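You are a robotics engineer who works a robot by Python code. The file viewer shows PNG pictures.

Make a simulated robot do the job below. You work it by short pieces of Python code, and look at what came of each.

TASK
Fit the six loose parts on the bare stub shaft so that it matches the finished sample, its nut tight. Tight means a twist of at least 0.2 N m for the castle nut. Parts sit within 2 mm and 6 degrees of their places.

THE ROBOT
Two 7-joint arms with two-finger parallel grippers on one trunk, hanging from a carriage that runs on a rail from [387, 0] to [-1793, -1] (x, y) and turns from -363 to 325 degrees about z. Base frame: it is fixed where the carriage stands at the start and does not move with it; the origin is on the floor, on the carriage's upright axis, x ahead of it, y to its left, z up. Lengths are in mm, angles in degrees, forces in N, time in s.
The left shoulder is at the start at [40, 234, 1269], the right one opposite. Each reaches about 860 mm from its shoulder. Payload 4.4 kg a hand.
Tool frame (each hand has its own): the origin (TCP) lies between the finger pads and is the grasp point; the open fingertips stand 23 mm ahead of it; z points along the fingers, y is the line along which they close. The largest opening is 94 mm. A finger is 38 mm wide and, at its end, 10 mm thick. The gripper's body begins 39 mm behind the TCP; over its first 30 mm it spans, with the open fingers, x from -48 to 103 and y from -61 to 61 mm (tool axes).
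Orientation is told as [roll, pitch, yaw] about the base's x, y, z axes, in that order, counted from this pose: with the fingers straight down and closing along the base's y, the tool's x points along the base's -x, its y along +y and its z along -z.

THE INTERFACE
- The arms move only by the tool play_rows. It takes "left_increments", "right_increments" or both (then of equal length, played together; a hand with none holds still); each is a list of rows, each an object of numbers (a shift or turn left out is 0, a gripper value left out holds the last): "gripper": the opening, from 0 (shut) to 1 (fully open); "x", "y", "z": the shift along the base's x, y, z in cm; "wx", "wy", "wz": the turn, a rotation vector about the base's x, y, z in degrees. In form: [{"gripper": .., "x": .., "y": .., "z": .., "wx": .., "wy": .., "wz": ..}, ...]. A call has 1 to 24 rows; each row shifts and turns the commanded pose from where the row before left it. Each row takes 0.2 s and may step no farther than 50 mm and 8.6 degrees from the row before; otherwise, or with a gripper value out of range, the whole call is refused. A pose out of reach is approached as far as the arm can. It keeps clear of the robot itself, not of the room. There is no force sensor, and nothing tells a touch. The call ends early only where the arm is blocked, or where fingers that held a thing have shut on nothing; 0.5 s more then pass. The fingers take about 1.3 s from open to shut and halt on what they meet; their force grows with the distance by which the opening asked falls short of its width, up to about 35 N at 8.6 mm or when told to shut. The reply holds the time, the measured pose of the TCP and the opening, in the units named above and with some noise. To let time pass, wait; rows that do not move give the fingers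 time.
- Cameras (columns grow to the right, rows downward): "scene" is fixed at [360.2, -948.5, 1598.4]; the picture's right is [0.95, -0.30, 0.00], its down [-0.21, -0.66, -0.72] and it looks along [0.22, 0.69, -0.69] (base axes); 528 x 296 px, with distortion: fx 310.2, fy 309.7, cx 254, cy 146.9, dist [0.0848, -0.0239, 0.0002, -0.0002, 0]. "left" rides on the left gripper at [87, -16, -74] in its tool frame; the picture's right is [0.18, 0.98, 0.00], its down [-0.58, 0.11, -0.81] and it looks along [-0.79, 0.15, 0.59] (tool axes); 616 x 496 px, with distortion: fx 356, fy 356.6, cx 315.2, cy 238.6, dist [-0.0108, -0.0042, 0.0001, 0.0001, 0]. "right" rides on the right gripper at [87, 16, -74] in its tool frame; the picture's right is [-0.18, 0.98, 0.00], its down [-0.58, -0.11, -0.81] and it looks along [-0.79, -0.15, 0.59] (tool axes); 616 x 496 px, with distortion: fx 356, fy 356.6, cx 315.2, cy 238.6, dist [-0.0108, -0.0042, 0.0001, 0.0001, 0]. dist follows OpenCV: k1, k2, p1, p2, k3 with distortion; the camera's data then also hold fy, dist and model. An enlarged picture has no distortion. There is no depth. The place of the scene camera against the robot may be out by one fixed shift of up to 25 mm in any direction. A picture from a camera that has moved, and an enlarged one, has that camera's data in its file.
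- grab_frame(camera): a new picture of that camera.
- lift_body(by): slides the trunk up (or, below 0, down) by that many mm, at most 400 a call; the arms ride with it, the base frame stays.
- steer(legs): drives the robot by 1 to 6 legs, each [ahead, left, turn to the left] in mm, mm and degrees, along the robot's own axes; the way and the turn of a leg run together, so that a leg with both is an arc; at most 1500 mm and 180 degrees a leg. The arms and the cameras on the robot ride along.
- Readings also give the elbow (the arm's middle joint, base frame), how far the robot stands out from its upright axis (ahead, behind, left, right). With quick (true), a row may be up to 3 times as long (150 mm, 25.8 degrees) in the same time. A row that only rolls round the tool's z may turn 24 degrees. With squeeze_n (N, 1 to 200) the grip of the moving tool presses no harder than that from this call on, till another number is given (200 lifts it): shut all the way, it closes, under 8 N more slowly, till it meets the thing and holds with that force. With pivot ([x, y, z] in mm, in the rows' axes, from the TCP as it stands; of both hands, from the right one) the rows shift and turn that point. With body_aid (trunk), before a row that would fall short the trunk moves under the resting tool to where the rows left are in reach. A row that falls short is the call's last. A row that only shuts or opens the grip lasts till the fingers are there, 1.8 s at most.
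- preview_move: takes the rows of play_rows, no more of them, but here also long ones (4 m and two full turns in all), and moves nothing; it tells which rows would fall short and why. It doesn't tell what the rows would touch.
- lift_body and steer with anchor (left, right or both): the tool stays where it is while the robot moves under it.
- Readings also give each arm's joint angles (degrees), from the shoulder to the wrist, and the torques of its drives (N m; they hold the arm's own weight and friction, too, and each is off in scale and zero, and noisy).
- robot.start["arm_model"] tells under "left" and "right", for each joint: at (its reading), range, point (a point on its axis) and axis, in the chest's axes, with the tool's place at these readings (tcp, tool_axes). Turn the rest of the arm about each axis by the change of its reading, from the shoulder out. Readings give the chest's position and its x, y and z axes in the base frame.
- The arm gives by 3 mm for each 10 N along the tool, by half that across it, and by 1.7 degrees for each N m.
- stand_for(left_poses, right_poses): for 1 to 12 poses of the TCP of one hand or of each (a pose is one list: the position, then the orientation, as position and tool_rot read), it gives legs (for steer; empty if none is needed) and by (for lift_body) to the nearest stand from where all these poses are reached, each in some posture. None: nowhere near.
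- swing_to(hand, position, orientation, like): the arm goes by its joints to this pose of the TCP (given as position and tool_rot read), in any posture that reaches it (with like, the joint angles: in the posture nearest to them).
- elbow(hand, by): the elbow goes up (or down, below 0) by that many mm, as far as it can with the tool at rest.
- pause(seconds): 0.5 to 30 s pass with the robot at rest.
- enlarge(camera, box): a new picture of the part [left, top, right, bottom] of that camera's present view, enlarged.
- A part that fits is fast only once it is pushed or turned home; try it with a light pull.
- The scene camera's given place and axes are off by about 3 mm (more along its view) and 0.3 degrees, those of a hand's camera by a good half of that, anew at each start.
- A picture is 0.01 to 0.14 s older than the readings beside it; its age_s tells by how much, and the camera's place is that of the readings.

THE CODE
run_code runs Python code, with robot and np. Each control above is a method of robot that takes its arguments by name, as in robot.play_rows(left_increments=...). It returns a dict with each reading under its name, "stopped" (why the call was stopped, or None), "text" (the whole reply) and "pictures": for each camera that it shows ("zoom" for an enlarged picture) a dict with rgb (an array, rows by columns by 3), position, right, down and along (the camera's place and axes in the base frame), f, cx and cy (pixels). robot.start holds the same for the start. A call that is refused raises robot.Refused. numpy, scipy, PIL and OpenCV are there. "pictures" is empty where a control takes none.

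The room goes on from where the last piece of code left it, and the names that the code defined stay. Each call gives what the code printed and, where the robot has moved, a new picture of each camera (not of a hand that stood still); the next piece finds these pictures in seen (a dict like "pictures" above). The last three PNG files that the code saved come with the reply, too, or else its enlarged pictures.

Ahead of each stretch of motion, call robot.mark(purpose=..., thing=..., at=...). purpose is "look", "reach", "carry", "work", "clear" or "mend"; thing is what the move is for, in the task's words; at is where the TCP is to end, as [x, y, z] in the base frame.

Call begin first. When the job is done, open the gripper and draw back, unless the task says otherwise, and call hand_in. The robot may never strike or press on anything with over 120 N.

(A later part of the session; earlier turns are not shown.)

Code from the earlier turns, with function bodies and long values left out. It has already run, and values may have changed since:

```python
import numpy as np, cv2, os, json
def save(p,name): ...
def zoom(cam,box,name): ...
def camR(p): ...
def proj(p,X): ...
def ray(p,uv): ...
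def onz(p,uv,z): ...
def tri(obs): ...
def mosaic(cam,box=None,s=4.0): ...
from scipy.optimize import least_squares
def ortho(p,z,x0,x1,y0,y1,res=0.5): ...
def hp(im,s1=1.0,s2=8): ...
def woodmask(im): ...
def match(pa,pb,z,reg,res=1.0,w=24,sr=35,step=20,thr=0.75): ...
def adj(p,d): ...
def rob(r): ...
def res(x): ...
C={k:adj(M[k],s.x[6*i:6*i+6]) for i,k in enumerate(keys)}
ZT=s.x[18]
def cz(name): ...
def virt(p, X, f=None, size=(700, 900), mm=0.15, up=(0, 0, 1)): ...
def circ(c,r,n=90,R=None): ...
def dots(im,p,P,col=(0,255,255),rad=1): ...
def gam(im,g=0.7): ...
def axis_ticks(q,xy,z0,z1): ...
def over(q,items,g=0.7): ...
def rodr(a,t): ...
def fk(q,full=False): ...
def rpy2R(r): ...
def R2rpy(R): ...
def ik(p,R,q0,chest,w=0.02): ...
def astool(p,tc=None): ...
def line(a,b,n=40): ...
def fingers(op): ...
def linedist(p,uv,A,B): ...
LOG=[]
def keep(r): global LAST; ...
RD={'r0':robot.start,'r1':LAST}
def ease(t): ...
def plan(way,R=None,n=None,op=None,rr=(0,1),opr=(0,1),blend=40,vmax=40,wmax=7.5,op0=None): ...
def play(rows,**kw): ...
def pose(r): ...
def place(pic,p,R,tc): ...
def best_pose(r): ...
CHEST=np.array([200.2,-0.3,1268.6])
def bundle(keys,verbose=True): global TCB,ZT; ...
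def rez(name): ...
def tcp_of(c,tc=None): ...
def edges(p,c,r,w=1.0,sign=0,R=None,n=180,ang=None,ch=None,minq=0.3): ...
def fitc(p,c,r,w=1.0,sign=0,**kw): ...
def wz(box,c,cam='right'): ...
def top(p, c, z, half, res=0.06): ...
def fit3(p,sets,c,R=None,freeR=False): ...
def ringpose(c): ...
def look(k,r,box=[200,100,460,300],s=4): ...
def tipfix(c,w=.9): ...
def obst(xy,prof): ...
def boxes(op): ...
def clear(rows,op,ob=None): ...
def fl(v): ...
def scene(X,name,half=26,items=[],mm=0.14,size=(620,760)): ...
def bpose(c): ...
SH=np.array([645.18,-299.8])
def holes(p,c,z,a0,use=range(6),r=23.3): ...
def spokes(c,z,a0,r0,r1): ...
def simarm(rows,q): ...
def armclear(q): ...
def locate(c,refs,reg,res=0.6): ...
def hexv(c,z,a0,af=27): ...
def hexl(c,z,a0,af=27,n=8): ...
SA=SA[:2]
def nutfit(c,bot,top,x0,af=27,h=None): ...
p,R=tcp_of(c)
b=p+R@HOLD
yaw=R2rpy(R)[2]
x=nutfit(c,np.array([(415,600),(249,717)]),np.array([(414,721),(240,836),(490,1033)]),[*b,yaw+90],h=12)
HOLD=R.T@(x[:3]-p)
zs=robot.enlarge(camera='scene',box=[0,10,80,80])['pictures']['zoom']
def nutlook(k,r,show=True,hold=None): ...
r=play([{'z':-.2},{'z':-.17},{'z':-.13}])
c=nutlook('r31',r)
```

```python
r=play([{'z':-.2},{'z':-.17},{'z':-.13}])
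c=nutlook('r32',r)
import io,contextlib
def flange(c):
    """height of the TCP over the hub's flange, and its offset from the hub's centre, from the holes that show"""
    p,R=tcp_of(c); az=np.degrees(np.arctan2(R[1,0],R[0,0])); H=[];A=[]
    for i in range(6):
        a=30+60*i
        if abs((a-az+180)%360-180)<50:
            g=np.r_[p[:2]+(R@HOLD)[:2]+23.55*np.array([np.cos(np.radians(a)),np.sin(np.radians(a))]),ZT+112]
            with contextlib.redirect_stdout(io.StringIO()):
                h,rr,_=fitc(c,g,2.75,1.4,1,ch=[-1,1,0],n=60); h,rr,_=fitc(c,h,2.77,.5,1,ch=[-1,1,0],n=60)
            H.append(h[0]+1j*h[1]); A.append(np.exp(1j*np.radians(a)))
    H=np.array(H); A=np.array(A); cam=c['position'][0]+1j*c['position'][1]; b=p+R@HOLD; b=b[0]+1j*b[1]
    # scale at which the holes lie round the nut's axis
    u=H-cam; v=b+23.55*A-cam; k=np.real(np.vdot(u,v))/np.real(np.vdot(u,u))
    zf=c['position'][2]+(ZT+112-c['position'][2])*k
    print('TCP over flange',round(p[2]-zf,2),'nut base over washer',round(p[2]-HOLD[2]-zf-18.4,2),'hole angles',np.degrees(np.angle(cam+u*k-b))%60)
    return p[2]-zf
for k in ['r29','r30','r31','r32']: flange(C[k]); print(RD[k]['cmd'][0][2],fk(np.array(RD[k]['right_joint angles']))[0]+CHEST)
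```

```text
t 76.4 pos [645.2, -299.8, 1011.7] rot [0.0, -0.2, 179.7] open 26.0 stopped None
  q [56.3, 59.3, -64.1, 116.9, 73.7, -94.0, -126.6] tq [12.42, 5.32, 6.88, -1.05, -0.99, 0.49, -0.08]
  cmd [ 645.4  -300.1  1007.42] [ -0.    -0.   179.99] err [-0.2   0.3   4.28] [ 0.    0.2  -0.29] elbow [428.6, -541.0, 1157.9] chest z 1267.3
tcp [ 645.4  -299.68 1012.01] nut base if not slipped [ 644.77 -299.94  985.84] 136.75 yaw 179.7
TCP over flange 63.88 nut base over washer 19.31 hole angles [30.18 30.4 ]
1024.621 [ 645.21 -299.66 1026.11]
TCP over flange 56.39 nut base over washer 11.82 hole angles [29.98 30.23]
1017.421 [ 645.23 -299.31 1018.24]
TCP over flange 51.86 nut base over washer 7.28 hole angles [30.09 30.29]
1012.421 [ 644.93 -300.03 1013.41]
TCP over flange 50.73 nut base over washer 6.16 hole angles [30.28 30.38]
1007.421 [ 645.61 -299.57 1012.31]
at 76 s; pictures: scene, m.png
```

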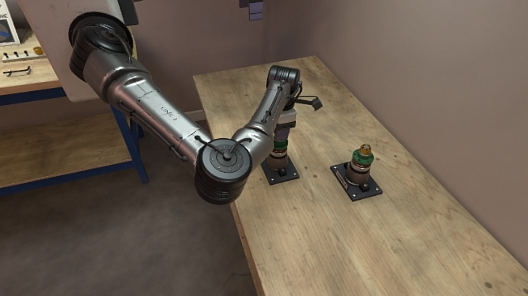

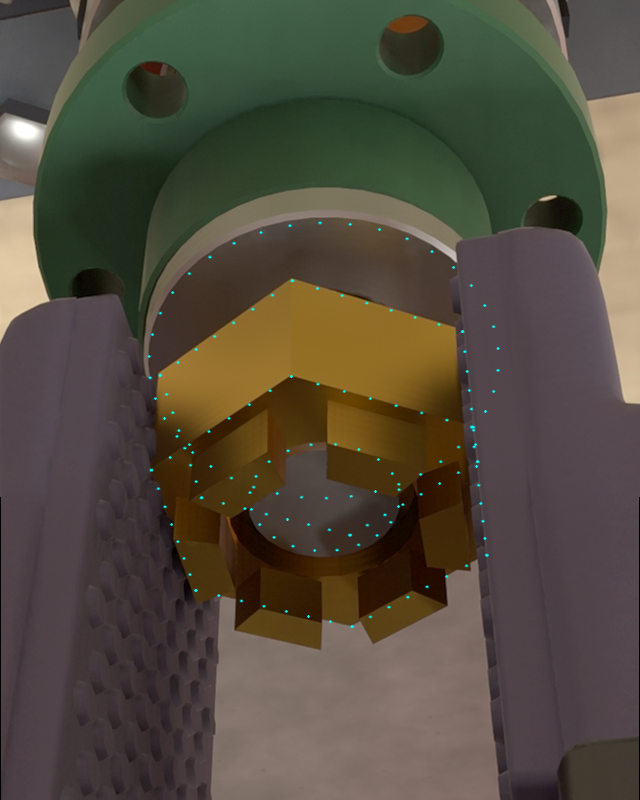

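```python
robot.mark(purpose='work',thing='castle nut',at=fl([*SH,1006]))
print(robot.preview_move(right_increments=[{'wz':-20}]*15)['text'])
r=play([{'wz':-w} for w in (12,18,22,22,22,16,8)])
c=nutlook('r33',r); flange(c)
```

```text
every row is in reach
t 78.3 pos [645.4, -299.7, 1010.9] rot [0.1, -0.2, 60.4] open 26.0 stopped None
  q [47.9, 56.8, -53.2, 117.1, 70.6, -99.2, -8.8] tq [12.26, 6.72, 6.93, -0.18, -0.64, 0.64, 0.03]
  cmd [ 645.4  -300.1  1007.42] [-0.   -0.   59.99] err [0.   0.4  3.48] [ 0.22 -0.01  0.41] elbow [418.3, -531.8, 1130.7] chest z 1268.7
tcp [ 645.19 -299.72 1011.36] nut base if not slipped [ 645.24 -299.02  985.19] 136.1 yaw 60.4
TCP over flange 49.62 nut base over washer 5.05 hole angles [30.14 29.92]
at 78 s; pictures: scene, right, m.png
```

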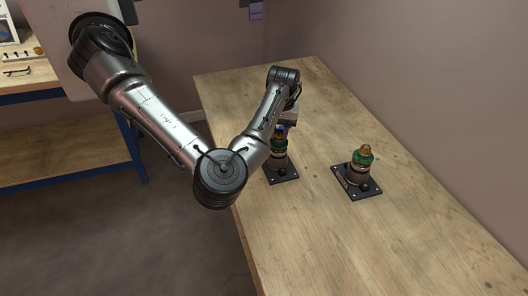

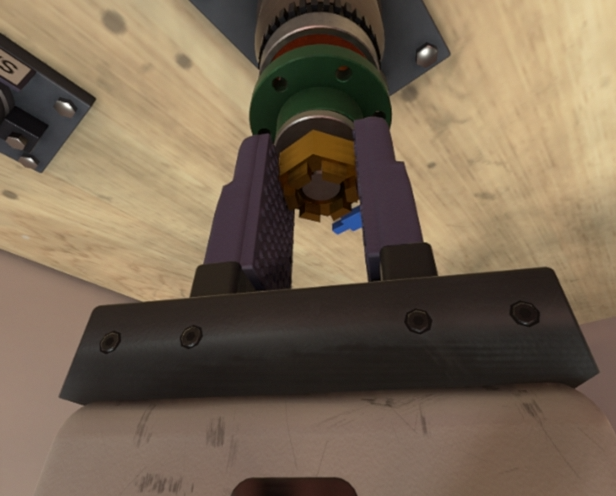

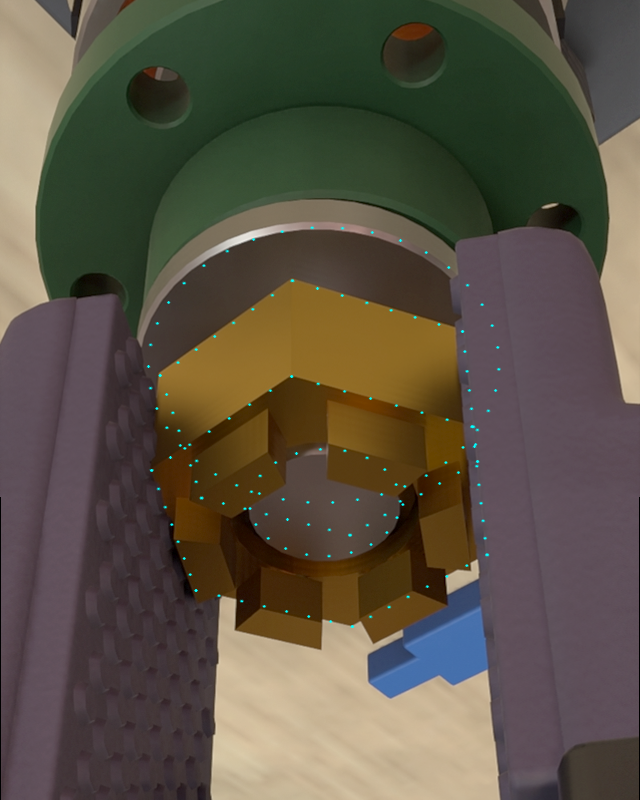

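```python
rows=[{'wz':-w} for w in (12,20,23,23,23,23,22,19,11)]
pv=robot.preview_move(right_increments=rows)['text']; assert pv.startswith('every')
r=play(rows)
c=nutlook('r34',r); flange(c)
def tipgap(c):
    p,R=tcp_of(c); b=p+R@HOLD; az=np.degrees(np.arctan2(R[1,0],R[0,0]))
    with contextlib.redirect_stdout(io.StringIO()):
        ct,rt,uv=fitc(c,[*b[:2],ZT+147.3],6.6,1.3,-1,ch=[-.3,0,1],ang=az+180+np.arange(-75,75,2.))
    f=lambda z:np.linalg.norm(onz(c,uv,z[0])[:,:2]-b[:2],axis=1)-6.6
    z=least_squares(f,[ZT+147],loss='soft_l1',f_scale=.1).x[0]; print('tip over nut base',round(z-b[2],2)); return z-b[2]
for k in ['r31','r32','r33','r34']: tipgap(C[k])
q,im=scene([*SH,985],'s.png',mm=0.1)
```

```text
t 80.5 pos [646.2, -299.0, 1011.0] rot [-0.1, 0.0, -115.7] open 26.0 stopped None
  q [40.3, 52.6, -42.7, 116.9, 66.6, -105.6, 164.7] tq [13.36, 6.95, 7.46, 0.29, -0.71, 0.34, -0.02]
  cmd [ 645.4  -300.1  1007.42] [  -0.     -0.   -116.01] err [0.8  1.1  3.58] [0.04 0.09 0.31] elbow [416.8, -519.4, 1099.7] chest z 1267.2
tcp [ 645.67 -299.06 1010.57] nut base if not slipped [ 645.63 -299.64  984.39] 135.31 yaw -115.7
TCP over flange 49.85 nut base over washer 5.28 hole angles [28.55 28.82]
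tip over nut base 9.62
tip over nut base 10.99
tip over nut base 11.5
tip over nut base 12.25
at 80 s; pictures: scene, right, m.png, s.png
```

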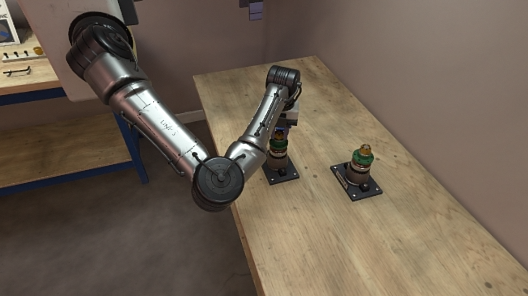

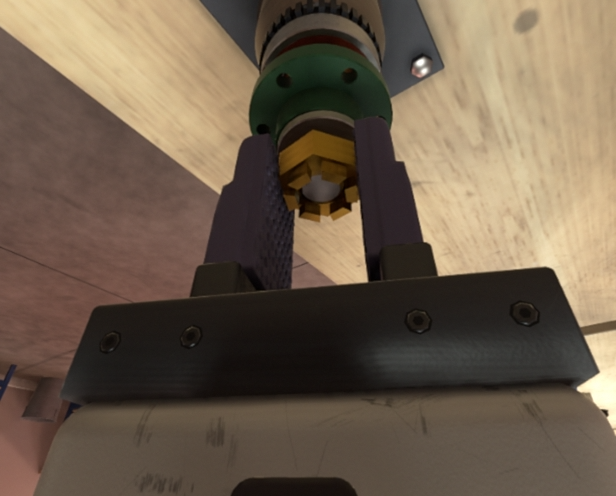

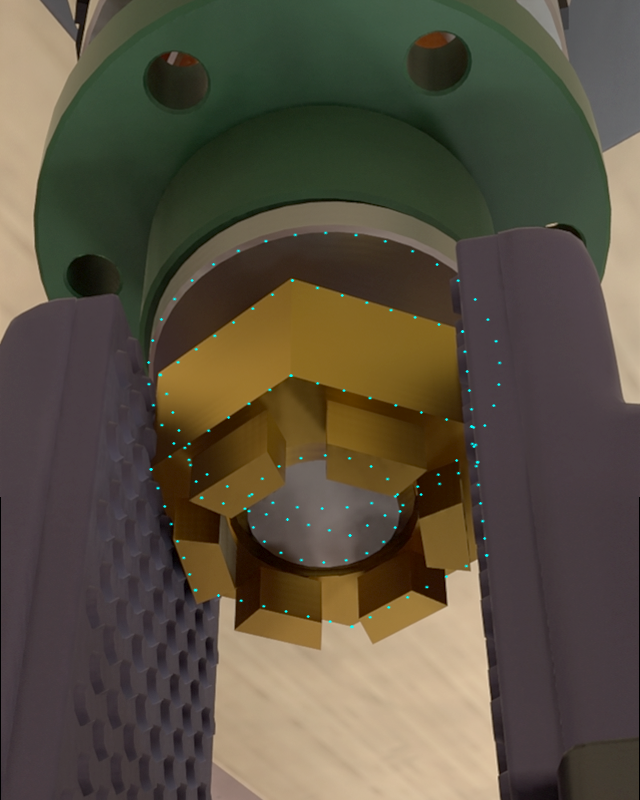

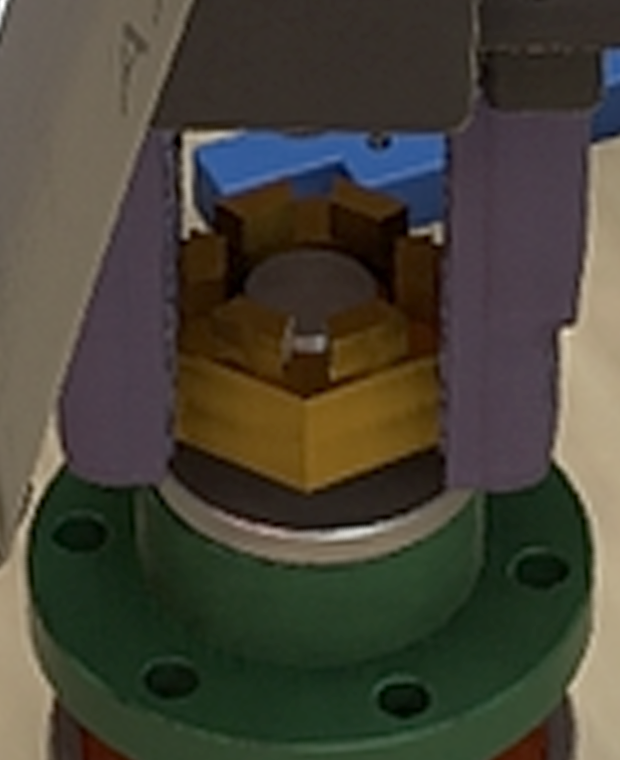

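```python
W300=[8,21]+[23.9]*10+[22,10]; print(sum(W300))
def back(dz=0):
    rows=[{'gripper':42/94}]+[{'wz':w} for w in W300]; rows[1]['z']=dz/10
    return play(rows)
r=back(1.5)
c=nutlook('r35',r,hold=np.array([0,0.2,25.]))
```

```text
300.0
t 84.3 pos [645.6, -299.6, 1008.3] rot [0.1, 0.1, -175.8] open 41.9 stopped None
  q [59.2, 60.0, -68.5, 116.9, 74.0, -91.6, -130.5] tq [15.74, 5.67, 9.33, 1.1, -0.15, 0.01, 0.04]
  cmd [ 645.4  -300.1  1008.92] [  -0.     -0.   -176.01] err [ 0.2   0.5  -0.62] [-0.09 -0.11  0.21] elbow [429.6, -542.0, 1169.0] chest z 1267.3
tcp [ 645.59 -299.58 1008.41] nut base if not slipped [ 645.65 -299.82  983.41] 134.33 yaw -175.8
at 84 s; pictures: scene, right, m.png
```

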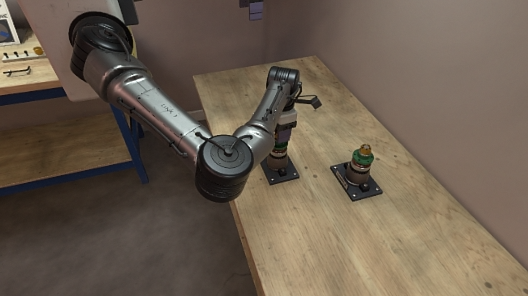

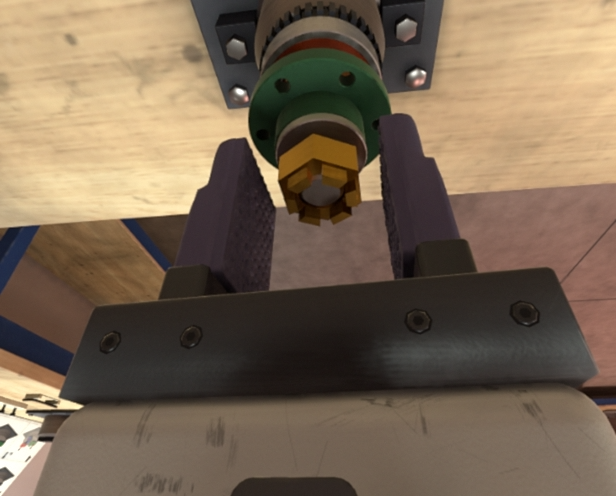

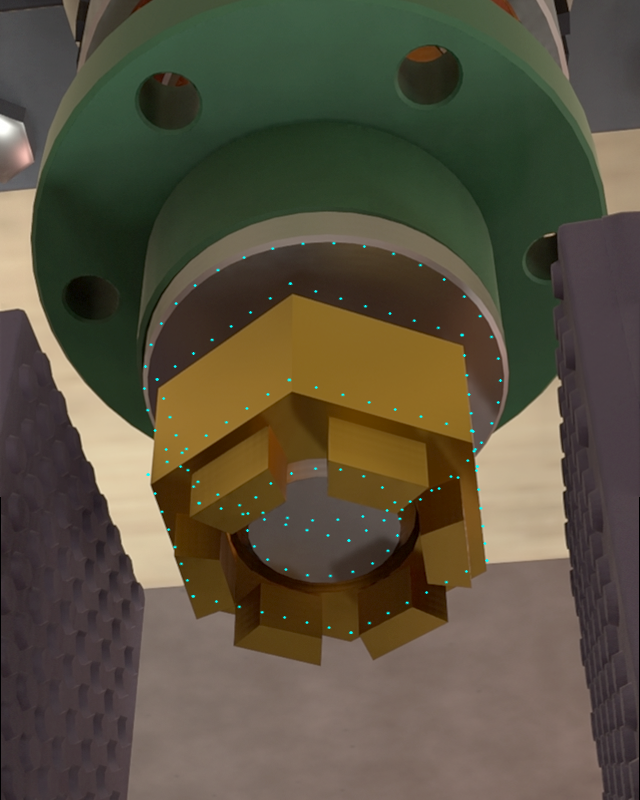

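```python
p,R=tcp_of(c)
x=nutfit(c,np.array([(293,295),(159,388),(463,345)]),np.array([(293,393),(151,485),(473,443),(486,570),(352,641)]),[*SH,984.5,94])
HOLD=R.T@(x[:3]-p); print(HOLD); HOLD[1]=.25; tipgap(c)
def stroke(dz,W=W300):
    rows=[{'gripper':15/94}]+[{'wz':-w} for w in W]; rows[1]['z']=dz/10
    return play(rows)
r=stroke(-1.7)
c=nutlook('r36',r); tipgap(c)
```

```text
nut [ 644.43 -299.86  983.3    93.95   12.21] rms 0.5156785329306709
[-1.23  0.16 25.11]
tip over nut base 12.49
t 88.3 pos [646.0, -299.2, 1007.5] rot [0.0, 0.2, -116.1] open 26.2 stopped None
  q [39.7, 52.6, -42.5, 116.8, 66.2, -105.0, 164.8] tq [15.74, 7.32, 9.57, 1.58, -0.56, -0.02, -0.02]
  cmd [ 645.4  -300.1  1007.22] [  -0.     -0.   -116.01] err [0.6  0.9  0.28] [ 0.18 -0.09 -0.09] elbow [414.3, -515.6, 1098.4] chest z 1269.8
tcp [ 645.62 -299.23 1007.1 ] nut base if not slipped [ 645.34 -300.36  981.98] 132.9 yaw -116.1
tip over nut base 14.11
at 88 s; pictures: scene, right, m.png
```

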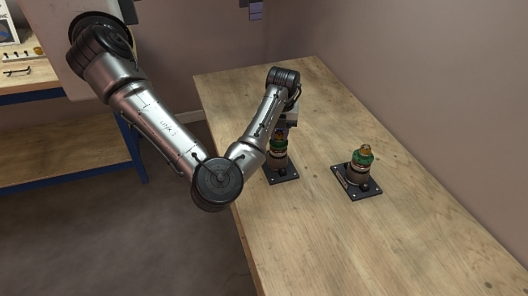

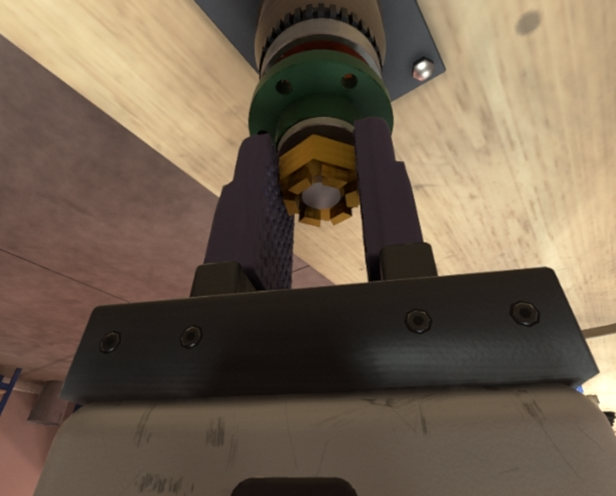

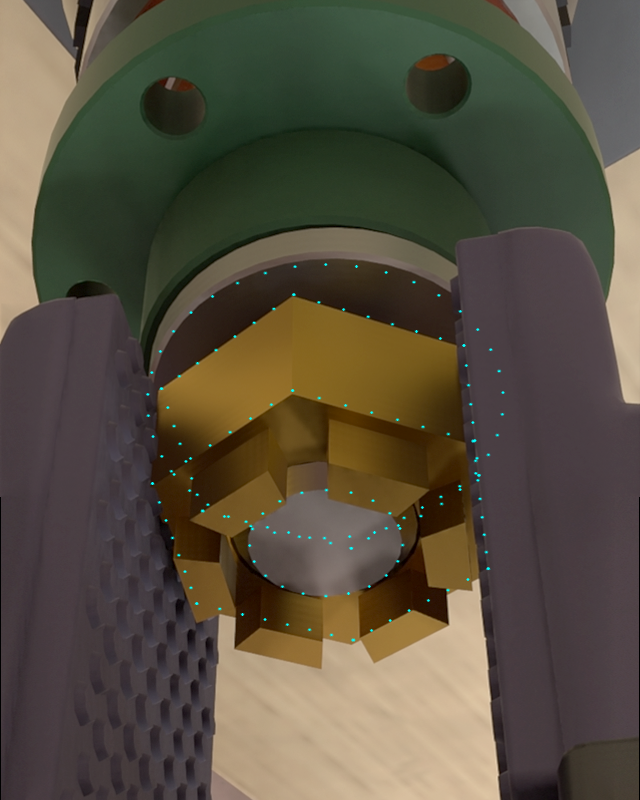

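```python
rows=[{'gripper':42/94}]+[{'wz':w} for w in W300]; rows[1].update(x=-.05,y=-.02)
r=play(rows)
r=stroke(-1.3)
c=nutlook('r37',r); tipgap(c)
q,im=scene([*SH,985],None,mm=0.1); q2,im2=scene([*SA,985],None,mm=0.1); save(np.hstack([im,im2]),'s.png')
```

```text
t 92.4 pos [646.3, -299.7, 1007.9] rot [0.2, 0.0, -175.8] open 42.3 stopped None
  q [59.4, 60.0, -68.9, 116.8, 74.1, -91.6, -130.3] tq [16.36, 5.89, 9.6, 1.33, -0.03, -0.16, 0.01]
  cmd [ 644.9  -300.3  1007.22] [  -0.     -0.   -176.01] err [1.4  0.6  0.68] [-0.2  -0.01  0.21] elbow [428.7, -544.0, 1169.2] chest z 1269.3
t 96.5 pos [645.2, -298.2, 1004.9] rot [0.1, 0.0, -116.0] open 26.1 stopped None
  q [40.1, 53.0, -43.3, 117.0, 66.3, -104.7, 164.9] tq [13.77, 8.59, 8.42, 1.32, -0.34, -0.46, 0.01]
  cmd [ 644.9  -300.3  1005.92] [  -0.     -0.   -116.01] err [ 0.3   2.1  -1.02] [-0.04 -0.09  0.01] elbow [417.1, -522.3, 1098.8] chest z 1269.3
tcp [ 644.65 -298.94 1005.54] nut base if not slipped [ 644.37 -300.18  980.43] 131.35 yaw -116.0
tip over nut base 14.77
at 96 s; pictures: scene, m.png, s.png
```

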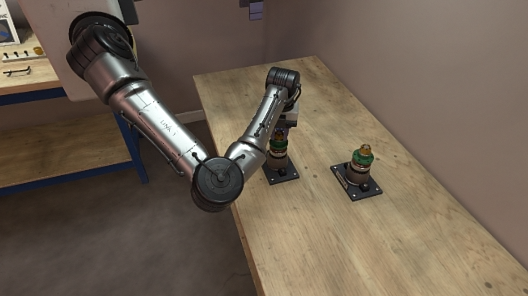

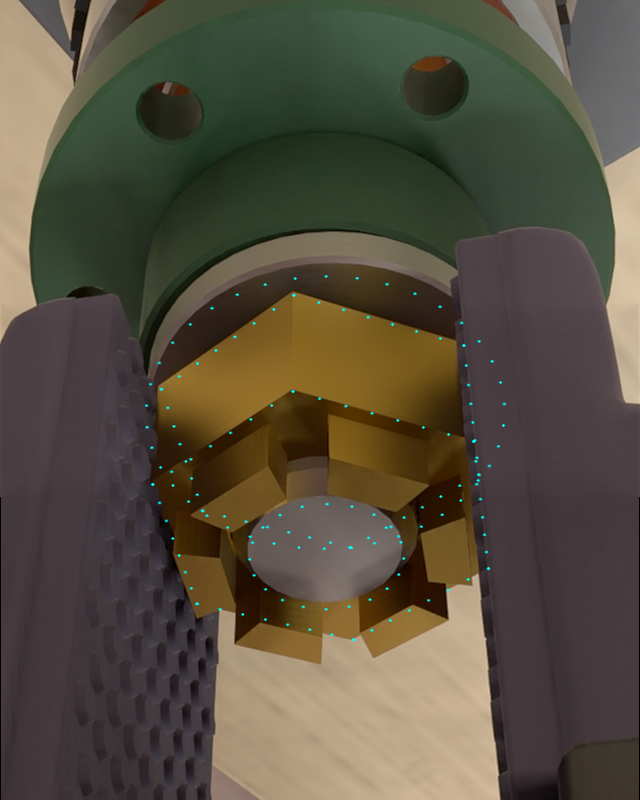

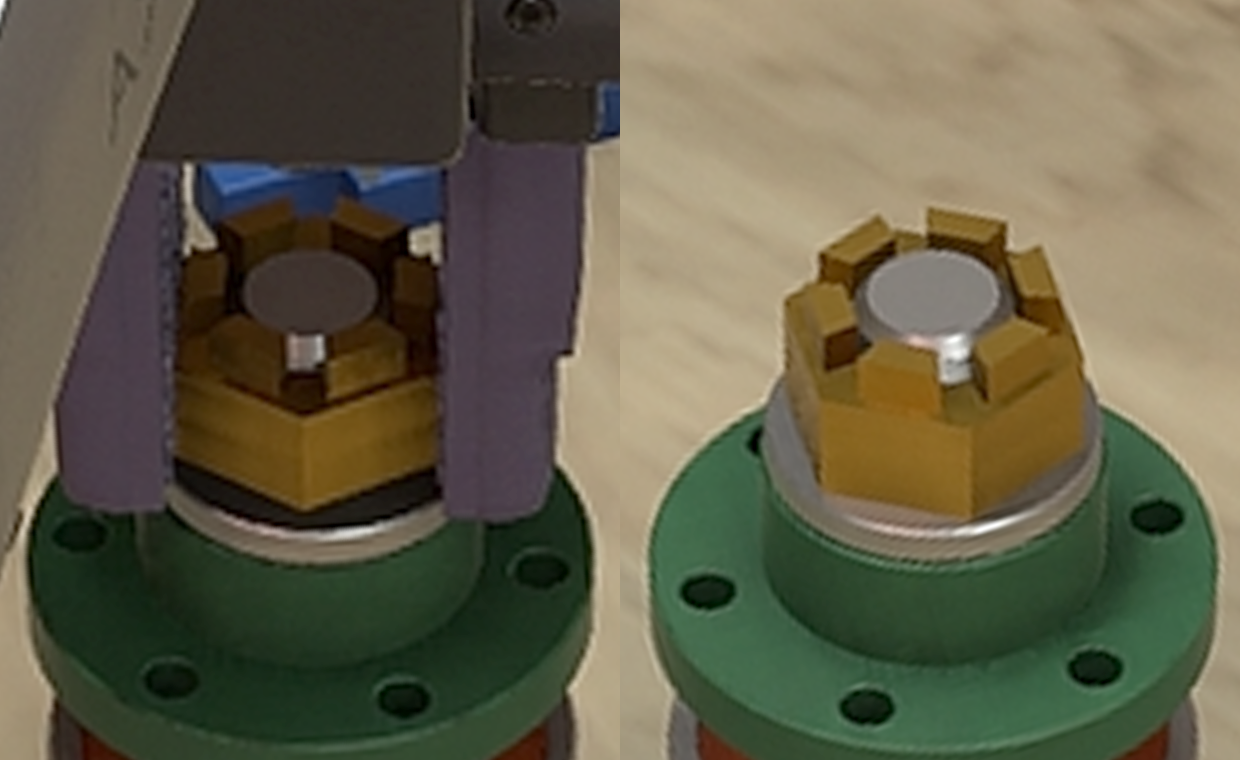

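```python
def scenegap(q,xy,uvs,az):
    with contextlib.redirect_stdout(io.StringIO()): ct,rt,_=fitc(q,[*xy,ZT+147],6.6,.8,0)
    v=ct[:2]+27/3**.5*np.array([np.cos(np.radians(az)),np.sin(np.radians(az))]); out=[]
    for uv in uvs:
        s=least_squares(lambda z:proj(q,[*v,z[0]])[0]-uv,[980]); out.append((round(ct[2]-s.x[0],2),round(s.fun[0],1)))
    print(ct,rt,'vertex below tip',out)
scenegap(q,SH,[(305,511),(304,416)],-116); scenegap(q2,SA,[(973-620,517),(972-620,426)],-120)
```

```text
[ 645.39 -299.18  996.08] 6.585566016527637 vertex below tip [(np.float64(15.15), np.float64(-2.4)), (np.float64(2.49), np.float64(-1.4))]
[ 855.55 -429.28  996.08] 6.601892935081019 vertex below tip [(np.float64(16.33), np.float64(-2.9)), (np.float64(4.23), np.float64(-1.5))]
at 96 s; pictures: none, as the robot has not moved
```

```python
r=back(0)
c=look('r38',r,[268,100,374,236],6); p,R=tcp_of(c); print(p)
save(cv2.resize(gam(c['rgb'],.7),None,fx=1.5,fy=1.5,interpolation=cv2.INTER_CUBIC),'m.png')
```

```text
t 100.3 pos [645.5, -299.3, 1005.3] rot [0.1, 0.0, -176.0] open 42.4 stopped None
  q [59.5, 60.0, -69.4, 116.7, 74.0, -91.1, -130.2] tq [16.61, 5.73, 9.44, 1.44, -0.01, -0.07, 0.01]
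  cmd [ 644.9  -300.3  1005.92] [  -0.     -0.   -176.01] err [ 0.6   1.   -0.62] [-0.1  -0.01  0.01] elbow [427.9, -544.6, 1169.5] chest z 1269.4
[ 645.36 -299.35 1005.28]
at 100 s; pictures: scene, right, m.png
```

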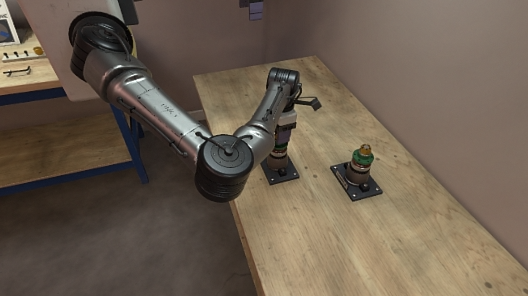

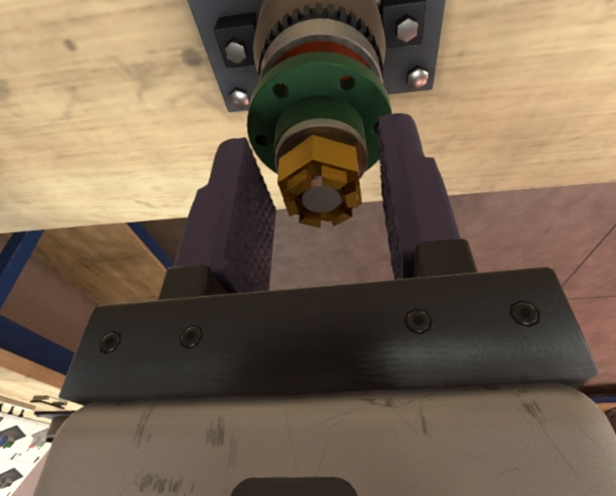

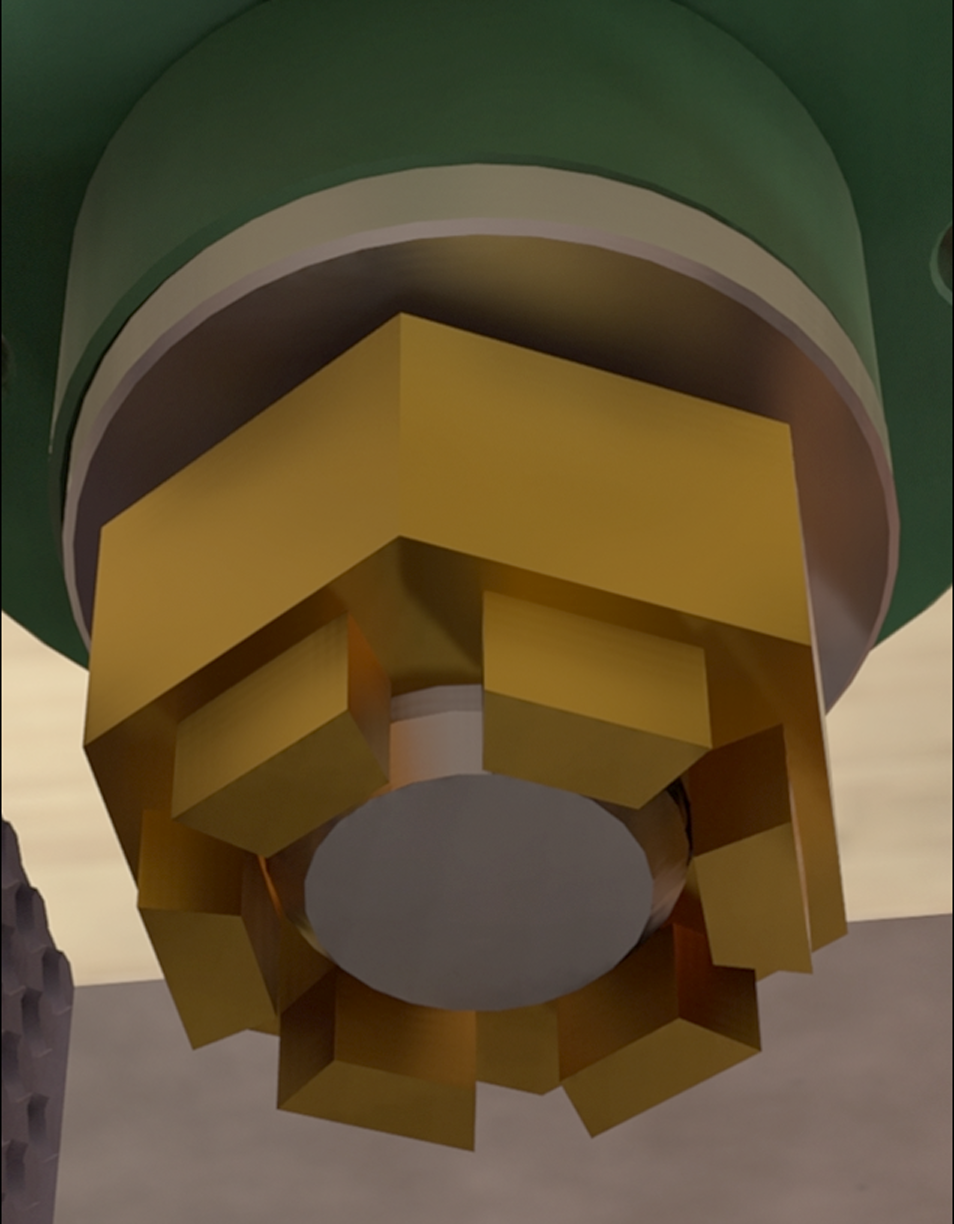

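```python
x=nutfit(c,np.array([(402,313),(102,527),(790,425)])/1.5,np.array([(400,536),(84,745),(811,646),(848,933),(543,1095)])/1.5,[*SH,981,94])
HOLD=R.T@(x[:3]-p); print(HOLD); HOLD[1]=.25; tipgap(c)
a,ra,uv=fitc(c,[x[0]+.3,x[1]-.4,x[2]-1.5],16.6,.7,1,ch=[-.3,0,1],ang=np.arange(-100,85,2.)); a=c['position']+(a-c['position'])*16.6/ra; print('washer top',a,'gap',x[2]-a[2])
a,ra,uv=fitc(c,[x[0],x[1],x[2]+15],6.6,.7,0,ch=[-.3,0,1]); print('tip',c['position']+(a-c['position'])*6.6/ra)
r=stroke(-1.2,[8,20,23,23,23,23,23,23,23,22,18,11])
c=nutlook('r39',r); tipgap(c)
```

```text
nut [ 644.65 -299.67  981.38   94.33   12.11] rms 0.4383103822658307
[-0.72  0.22 23.9 ]
tip over nut base 14.9
circle [ 645.8  -299.96  979.88] r 16.479 n 93 med 0.009
washer top [ 645.15 -299.9   979.15] gap 2.225679455569093
circle [ 644.74 -299.64  996.38] r 6.576 n 177 med 0.014
tip [ 644.41 -299.61  996.07]
t 103.7 pos [645.3, -297.9, 1004.9] rot [0.2, 0.0, -56.0] open 26.5 stopped None
  q [44.5, 55.4, -49.7, 116.9, 68.6, -100.8, 106.7] tq [15.5, 7.23, 9.43, 0.81, -0.51, -0.11, 0.02]
  cmd [ 644.9  -300.3  1004.72] [ -0.    -0.   -56.01] err [0.4  2.4  0.18] [ 0.11 -0.17  0.01] elbow [416.3, -531.4, 1117.4] chest z 1266.9
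tcp [ 644.81 -298.54 1005.06] nut base if not slipped [ 645.49 -298.95  981.16] 132.08 yaw -56.0
tip over nut base 15.68
at 104 s; pictures: scene, right, m.png
```

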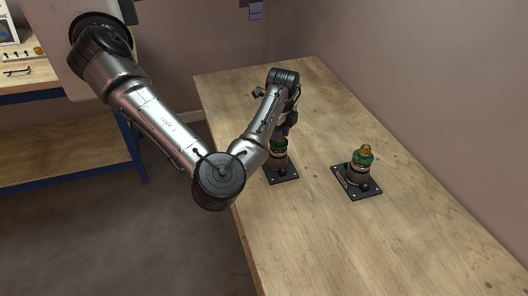

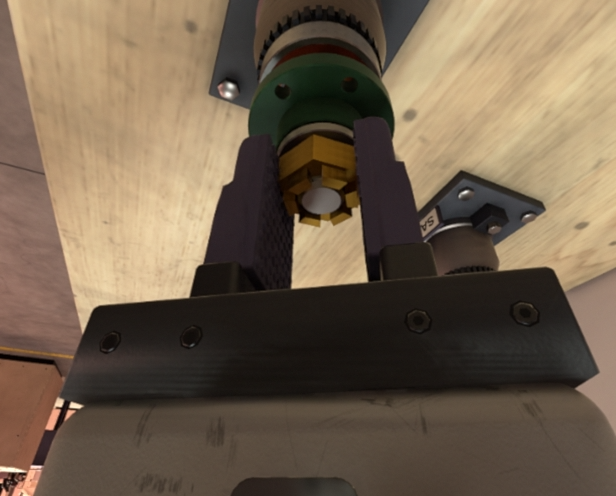

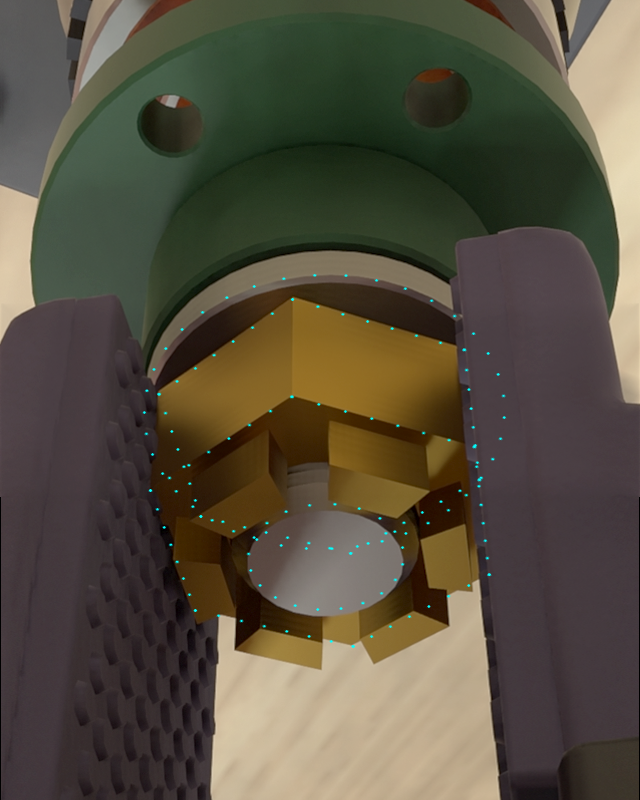

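```python
r=play([{'wz':-w} for w in (12,20,18,10)])
if abs(r['right_joint torques'][6])<0.12 and r['right_opening']<26.8:
    r=back(0)
    r=stroke(-1.0,[8,20,23,23,22,16,8])
c=nutlook('r40',r); tipgap(c)
```

```text
t 104.9 pos [645.6, -299.7, 1003.0] rot [0.0, 0.1, -116.0] open 26.5 stopped None
  q [40.0, 52.9, -43.2, 116.8, 66.1, -104.6, 164.8] tq [15.38, 8.63, 9.61, 1.43, -0.66, -0.35, 0.01]
  cmd [ 644.9  -300.3  1004.72] [  -0.     -0.   -116.01] err [ 0.7   0.6  -1.72] [ 0.09 -0.04  0.01] elbow [411.6, -520.3, 1094.9] chest z 1267.3
t 108.7 pos [645.9, -300.1, 1003.0] rot [0.0, 0.0, -176.0] open 42.2 stopped None
  q [59.2, 60.0, -69.2, 116.7, 73.9, -91.1, -130.2] tq [16.5, 5.96, 9.31, 1.32, -0.07, 0.01, -0.04]
  cmd [ 644.9  -300.3  1004.72] [  -0.     -0.   -176.01] err [ 1.    0.2  -1.72] [-0.   -0.    0.01] elbow [429.1, -544.0, 1171.4] chest z 1267.3
t 111.3 pos [645.0, -300.2, 1004.8] rot [0.1, -0.1, 63.6] open 26.0 stopped None
  q [52.6, 58.5, -60.6, 116.7, 71.9, -95.0, -11.2] tq [15.0, 5.2, 8.93, 1.06, -0.53, 0.48, -0.05]
  cmd [ 644.9  -300.3  1003.72] [-0.   -0.   63.99] err [0.1  0.1  1.08] [ 0.13  0.05 -0.39] elbow [423.7, -540.8, 1146.2] chest z 1266.7
tcp [ 645.02 -300.03 1004.8 ] nut base if not slipped [ 645.1  -299.21  980.9 ] 131.82 yaw 63.6
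tip over nut base 16.35
at 111 s; pictures: scene, right, m.png
```

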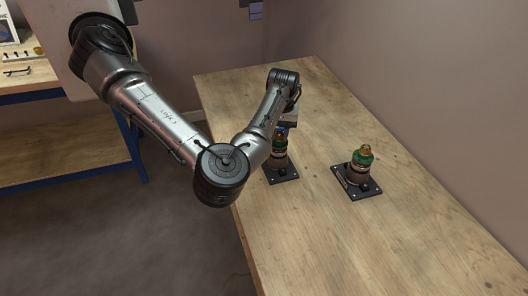

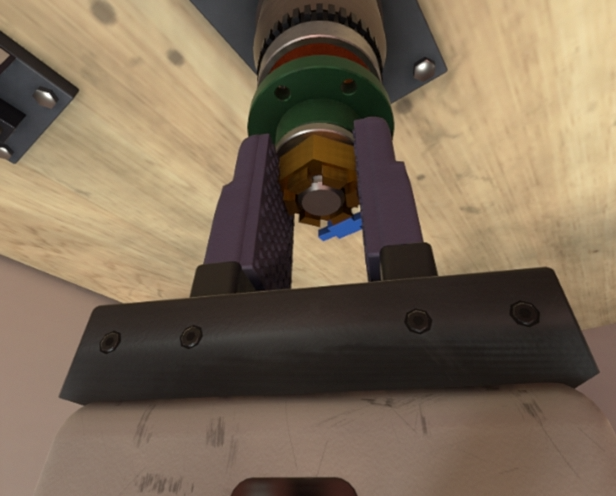

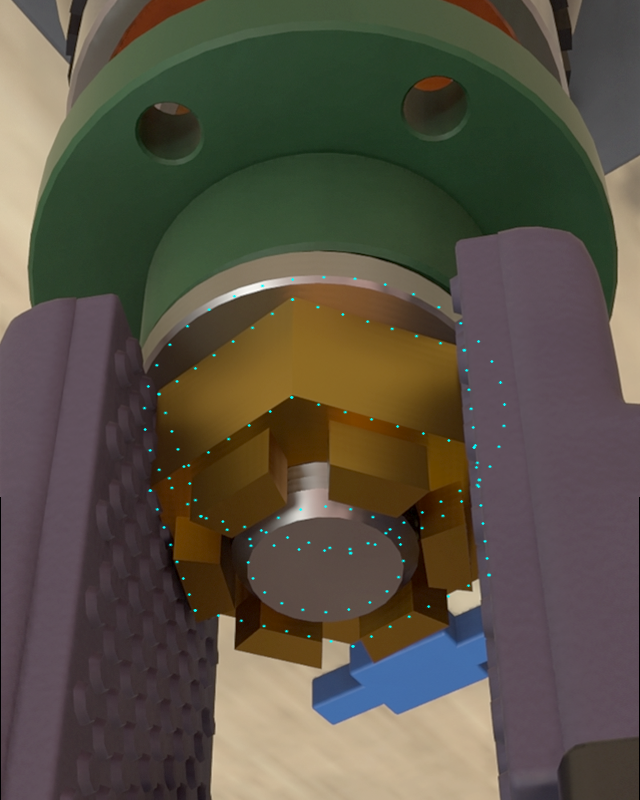

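```python
for i in range(8):
    r=play([{'wz':-10},{'wz':-10}])
    if abs(r['right_joint torques'][6]+0.02)>0.11 or r['right_opening']>26.7 or r['stopped']: break
c=nutlook('r41',r); tipgap(c)
```

```text
t 112.0 pos [644.9, -300.1, 1004.7] rot [0.1, 0.0, 43.8] open 26.0 stopped None
  q [51.9, 58.4, -59.9, 116.7, 71.5, -95.2, 8.5] tq [15.3, 5.58, 8.76, 1.09, -0.21, 0.35, 0.01]
  cmd [ 644.9  -300.3  1003.72] [-0.   -0.   43.99] err [0.   0.2  0.98] [ 0.07  0.07 -0.19] elbow [424.4, -538.2, 1144.4] chest z 1268.7
t 112.9 pos [644.7, -299.9, 1004.6] rot [0.2, 0.0, 23.9] open 26.0 stopped None
  q [50.4, 57.9, -58.0, 116.8, 71.0, -96.2, 28.2] tq [15.98, 5.51, 9.66, 1.4, -0.28, 0.36, 0.02]
  cmd [ 644.9  -300.3  1003.72] [-0.   -0.   23.99] err [-0.2   0.4   0.88] [ 0.18  0.08 -0.09] elbow [421.4, -536.5, 1144.0] chest z 1268.6
t 113.7 pos [644.7, -299.7, 1004.6] rot [0.0, 0.0, 3.7] open 26.0 stopped None
  q [48.8, 57.4, -55.9, 116.8, 70.4, -97.2, 47.9] tq [15.89, 7.12, 9.9, 1.1, -0.57, -0.06, -0.02]
  cmd [ 644.9  -300.3  1003.72] [-0.   -0.    3.99] err [-0.2   0.6   0.88] [ 0.    0.   -0.29] elbow [420.5, -537.2, 1132.3] chest z 1268.6
t 114.4 pos [644.2, -298.7, 1004.0] rot [0.0, -0.1, -16.0] open 26.0 stopped None
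  q [47.3, 56.8, -53.8, 116.8, 69.7, -98.3, 67.3] tq [15.82, 6.75, 9.79, 1.29, -0.49, 0.07, -0.01]
  cmd [ 644.9  -300.3  1003.72] [ -0.    -0.   -16.01] err [-0.7   1.6   0.28] [-0.03 -0.1   0.01] elbow [420.3, -535.6, 1129.4] chest z 1268.6
t 115.1 pos [644.3, -298.5, 1003.9] rot [0.0, 0.1, -36.1] open 26.0 stopped None
  q [45.6, 56.0, -51.6, 116.8, 69.0, -99.5, 87.0] tq [15.64, 7.2, 9.7, 1.12, -0.49, -0.07, 0.02]
  cmd [ 644.9  -300.3  1003.72] [ -0.    -0.   -36.01] err [-0.6   1.8   0.18] [ 0.06  0.08 -0.09] elbow [419.7, -530.7, 1124.2] chest z 1268.6
t 115.9 pos [644.4, -298.4, 1003.8] rot [0.0, 0.0, -56.0] open 26.0 stopped None
  q [44.9, 55.7, -50.7, 116.7, 68.6, -100.1, 106.6] tq [15.39, 8.94, 9.7, 1.16, -0.6, -0.15, 0.12]
  cmd [ 644.9  -300.3  1003.72] [ -0.    -0.   -56.01] err [-0.5   1.9   0.08] [ 0.   -0.    0.01] elbow [417.1, -534.4, 1119.7] chest z 1269.0
tcp [ 644.41 -299.16 1003.14] nut base if not slipped [ 645.02 -299.62  979.24] 130.16 yaw -56.0
tip over nut base 16.86
at 116 s; pictures: scene, right, m.png
```

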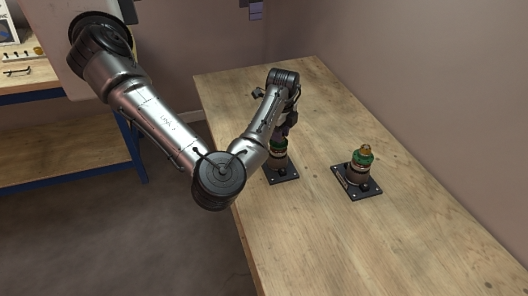

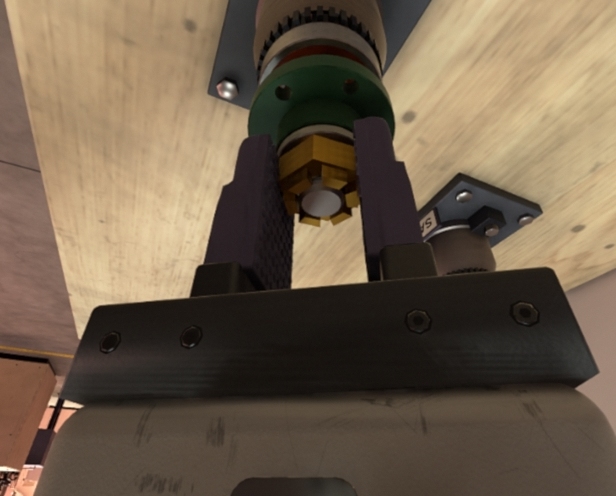

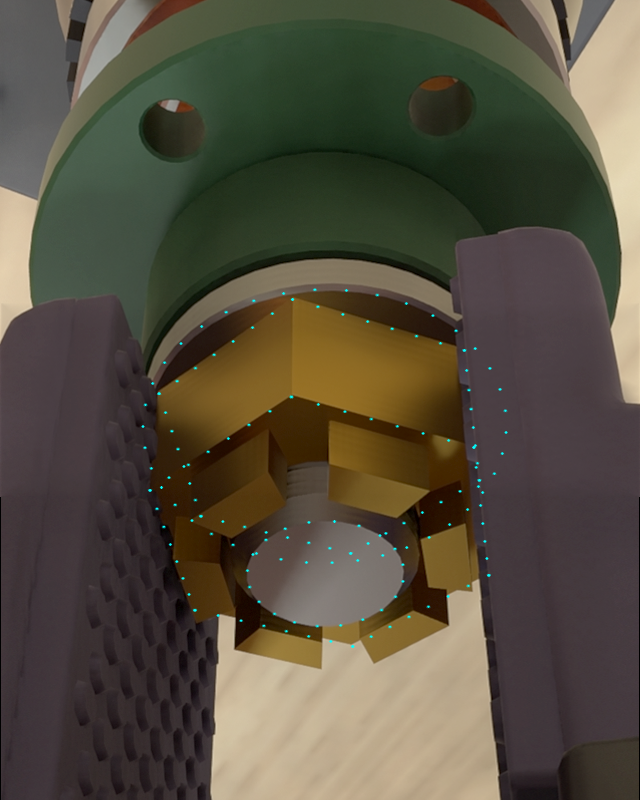

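```python
r=play([{'wz':-4},{'wz':-3}])
c=nutlook('r42',r); tipgap(c)
t7=np.array([l['right_joint torques'][6] for l in LOG[:-2]]); print(t7.mean(),t7.std(),t7[-20:].mean(),t7[-20:].std())
```

```text
t 116.5 pos [644.5, -298.3, 1003.8] rot [0.0, 0.0, -62.7] open 26.0 stopped None
  q [44.4, 55.4, -49.9, 116.7, 68.3, -100.5, 113.1] tq [15.46, 7.53, 9.54, 0.97, -0.57, -0.04, 0.12]
  cmd [ 644.9  -300.3  1003.72] [ -0.    -0.   -63.01] err [-0.4   2.    0.08] [ 0.   -0.    0.31] elbow [417.8, -531.1, 1116.4] chest z 1269.0
tcp [ 644.73 -298.97 1003.4 ] nut base if not slipped [ 645.28 -299.49  979.51] 130.42 yaw -62.7
tip over nut base 16.89
-0.027857142857142858 0.04003187505486301 -0.008000000000000002 0.03203123475609393
at 116 s; pictures: scene, right, m.png
```

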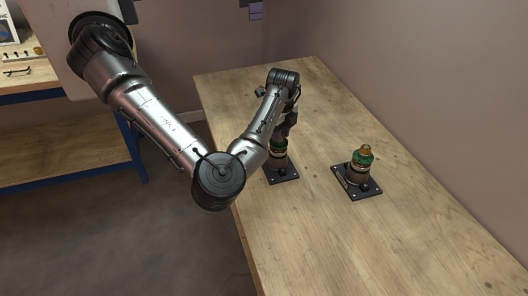

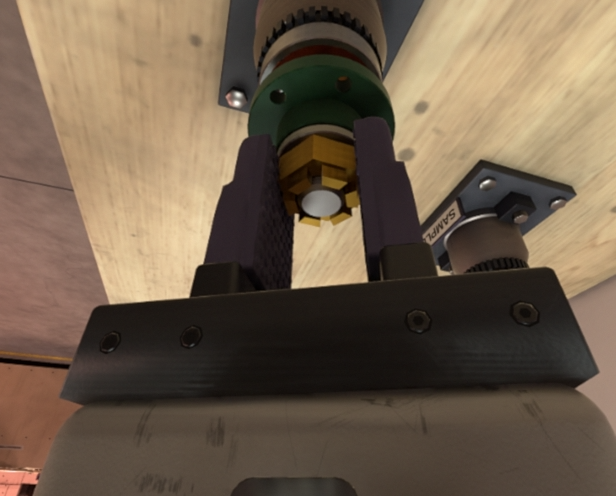

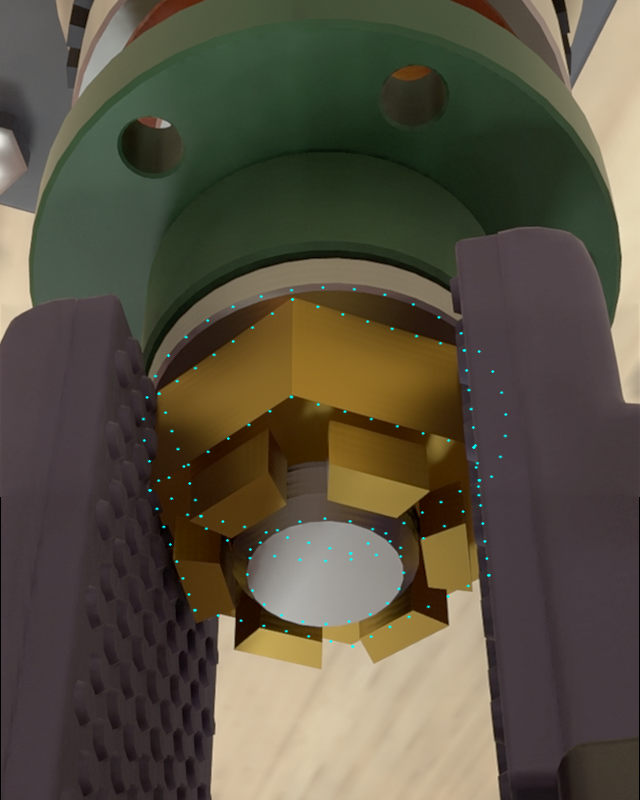

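```python
for i in range(3):
    r=play([{'wz':-6},{'wz':-4}])
    if r['right_joint torques'][6]>0.3 or r['right_opening']>27 or r['stopped']: break
c=nutlook('r43',r); tipgap(c)
```

```text
t 117.2 pos [644.6, -298.3, 1003.8] rot [-0.1, 0.0, -72.7] open 26.0 stopped None
  q [43.5, 55.0, -48.6, 116.7, 67.9, -101.2, 122.8] tq [15.61, 8.39, 9.81, 1.06, -0.6, -0.29, 0.29]
  cmd [ 644.9  -300.3  1003.72] [ -0.    -0.   -73.01] err [-0.3   2.    0.08] [-0.03  0.1   0.31] elbow [417.5, -528.3, 1116.8] chest z 1269.0
t 117.8 pos [644.7, -298.3, 1003.7] rot [0.0, 0.1, -82.5] open 26.0 stopped None
  q [42.6, 54.5, -47.4, 116.7, 67.6, -101.9, 132.2] tq [15.31, 8.49, 9.7, 1.15, -0.52, -0.18, 0.37]
  cmd [ 644.9  -300.3  1003.72] [ -0.    -0.   -83.01] err [-0.2   2.   -0.02] [0.1  0.01 0.51] elbow [417.7, -525.1, 1109.7] chest z 1269.0
tcp [ 644.64 -298.78 1003.3 ] nut base if not slipped [ 644.97 -299.42  979.4 ] 130.31 yaw -82.5
tip over nut base 16.96
at 118 s; pictures: scene, right, m.png
```

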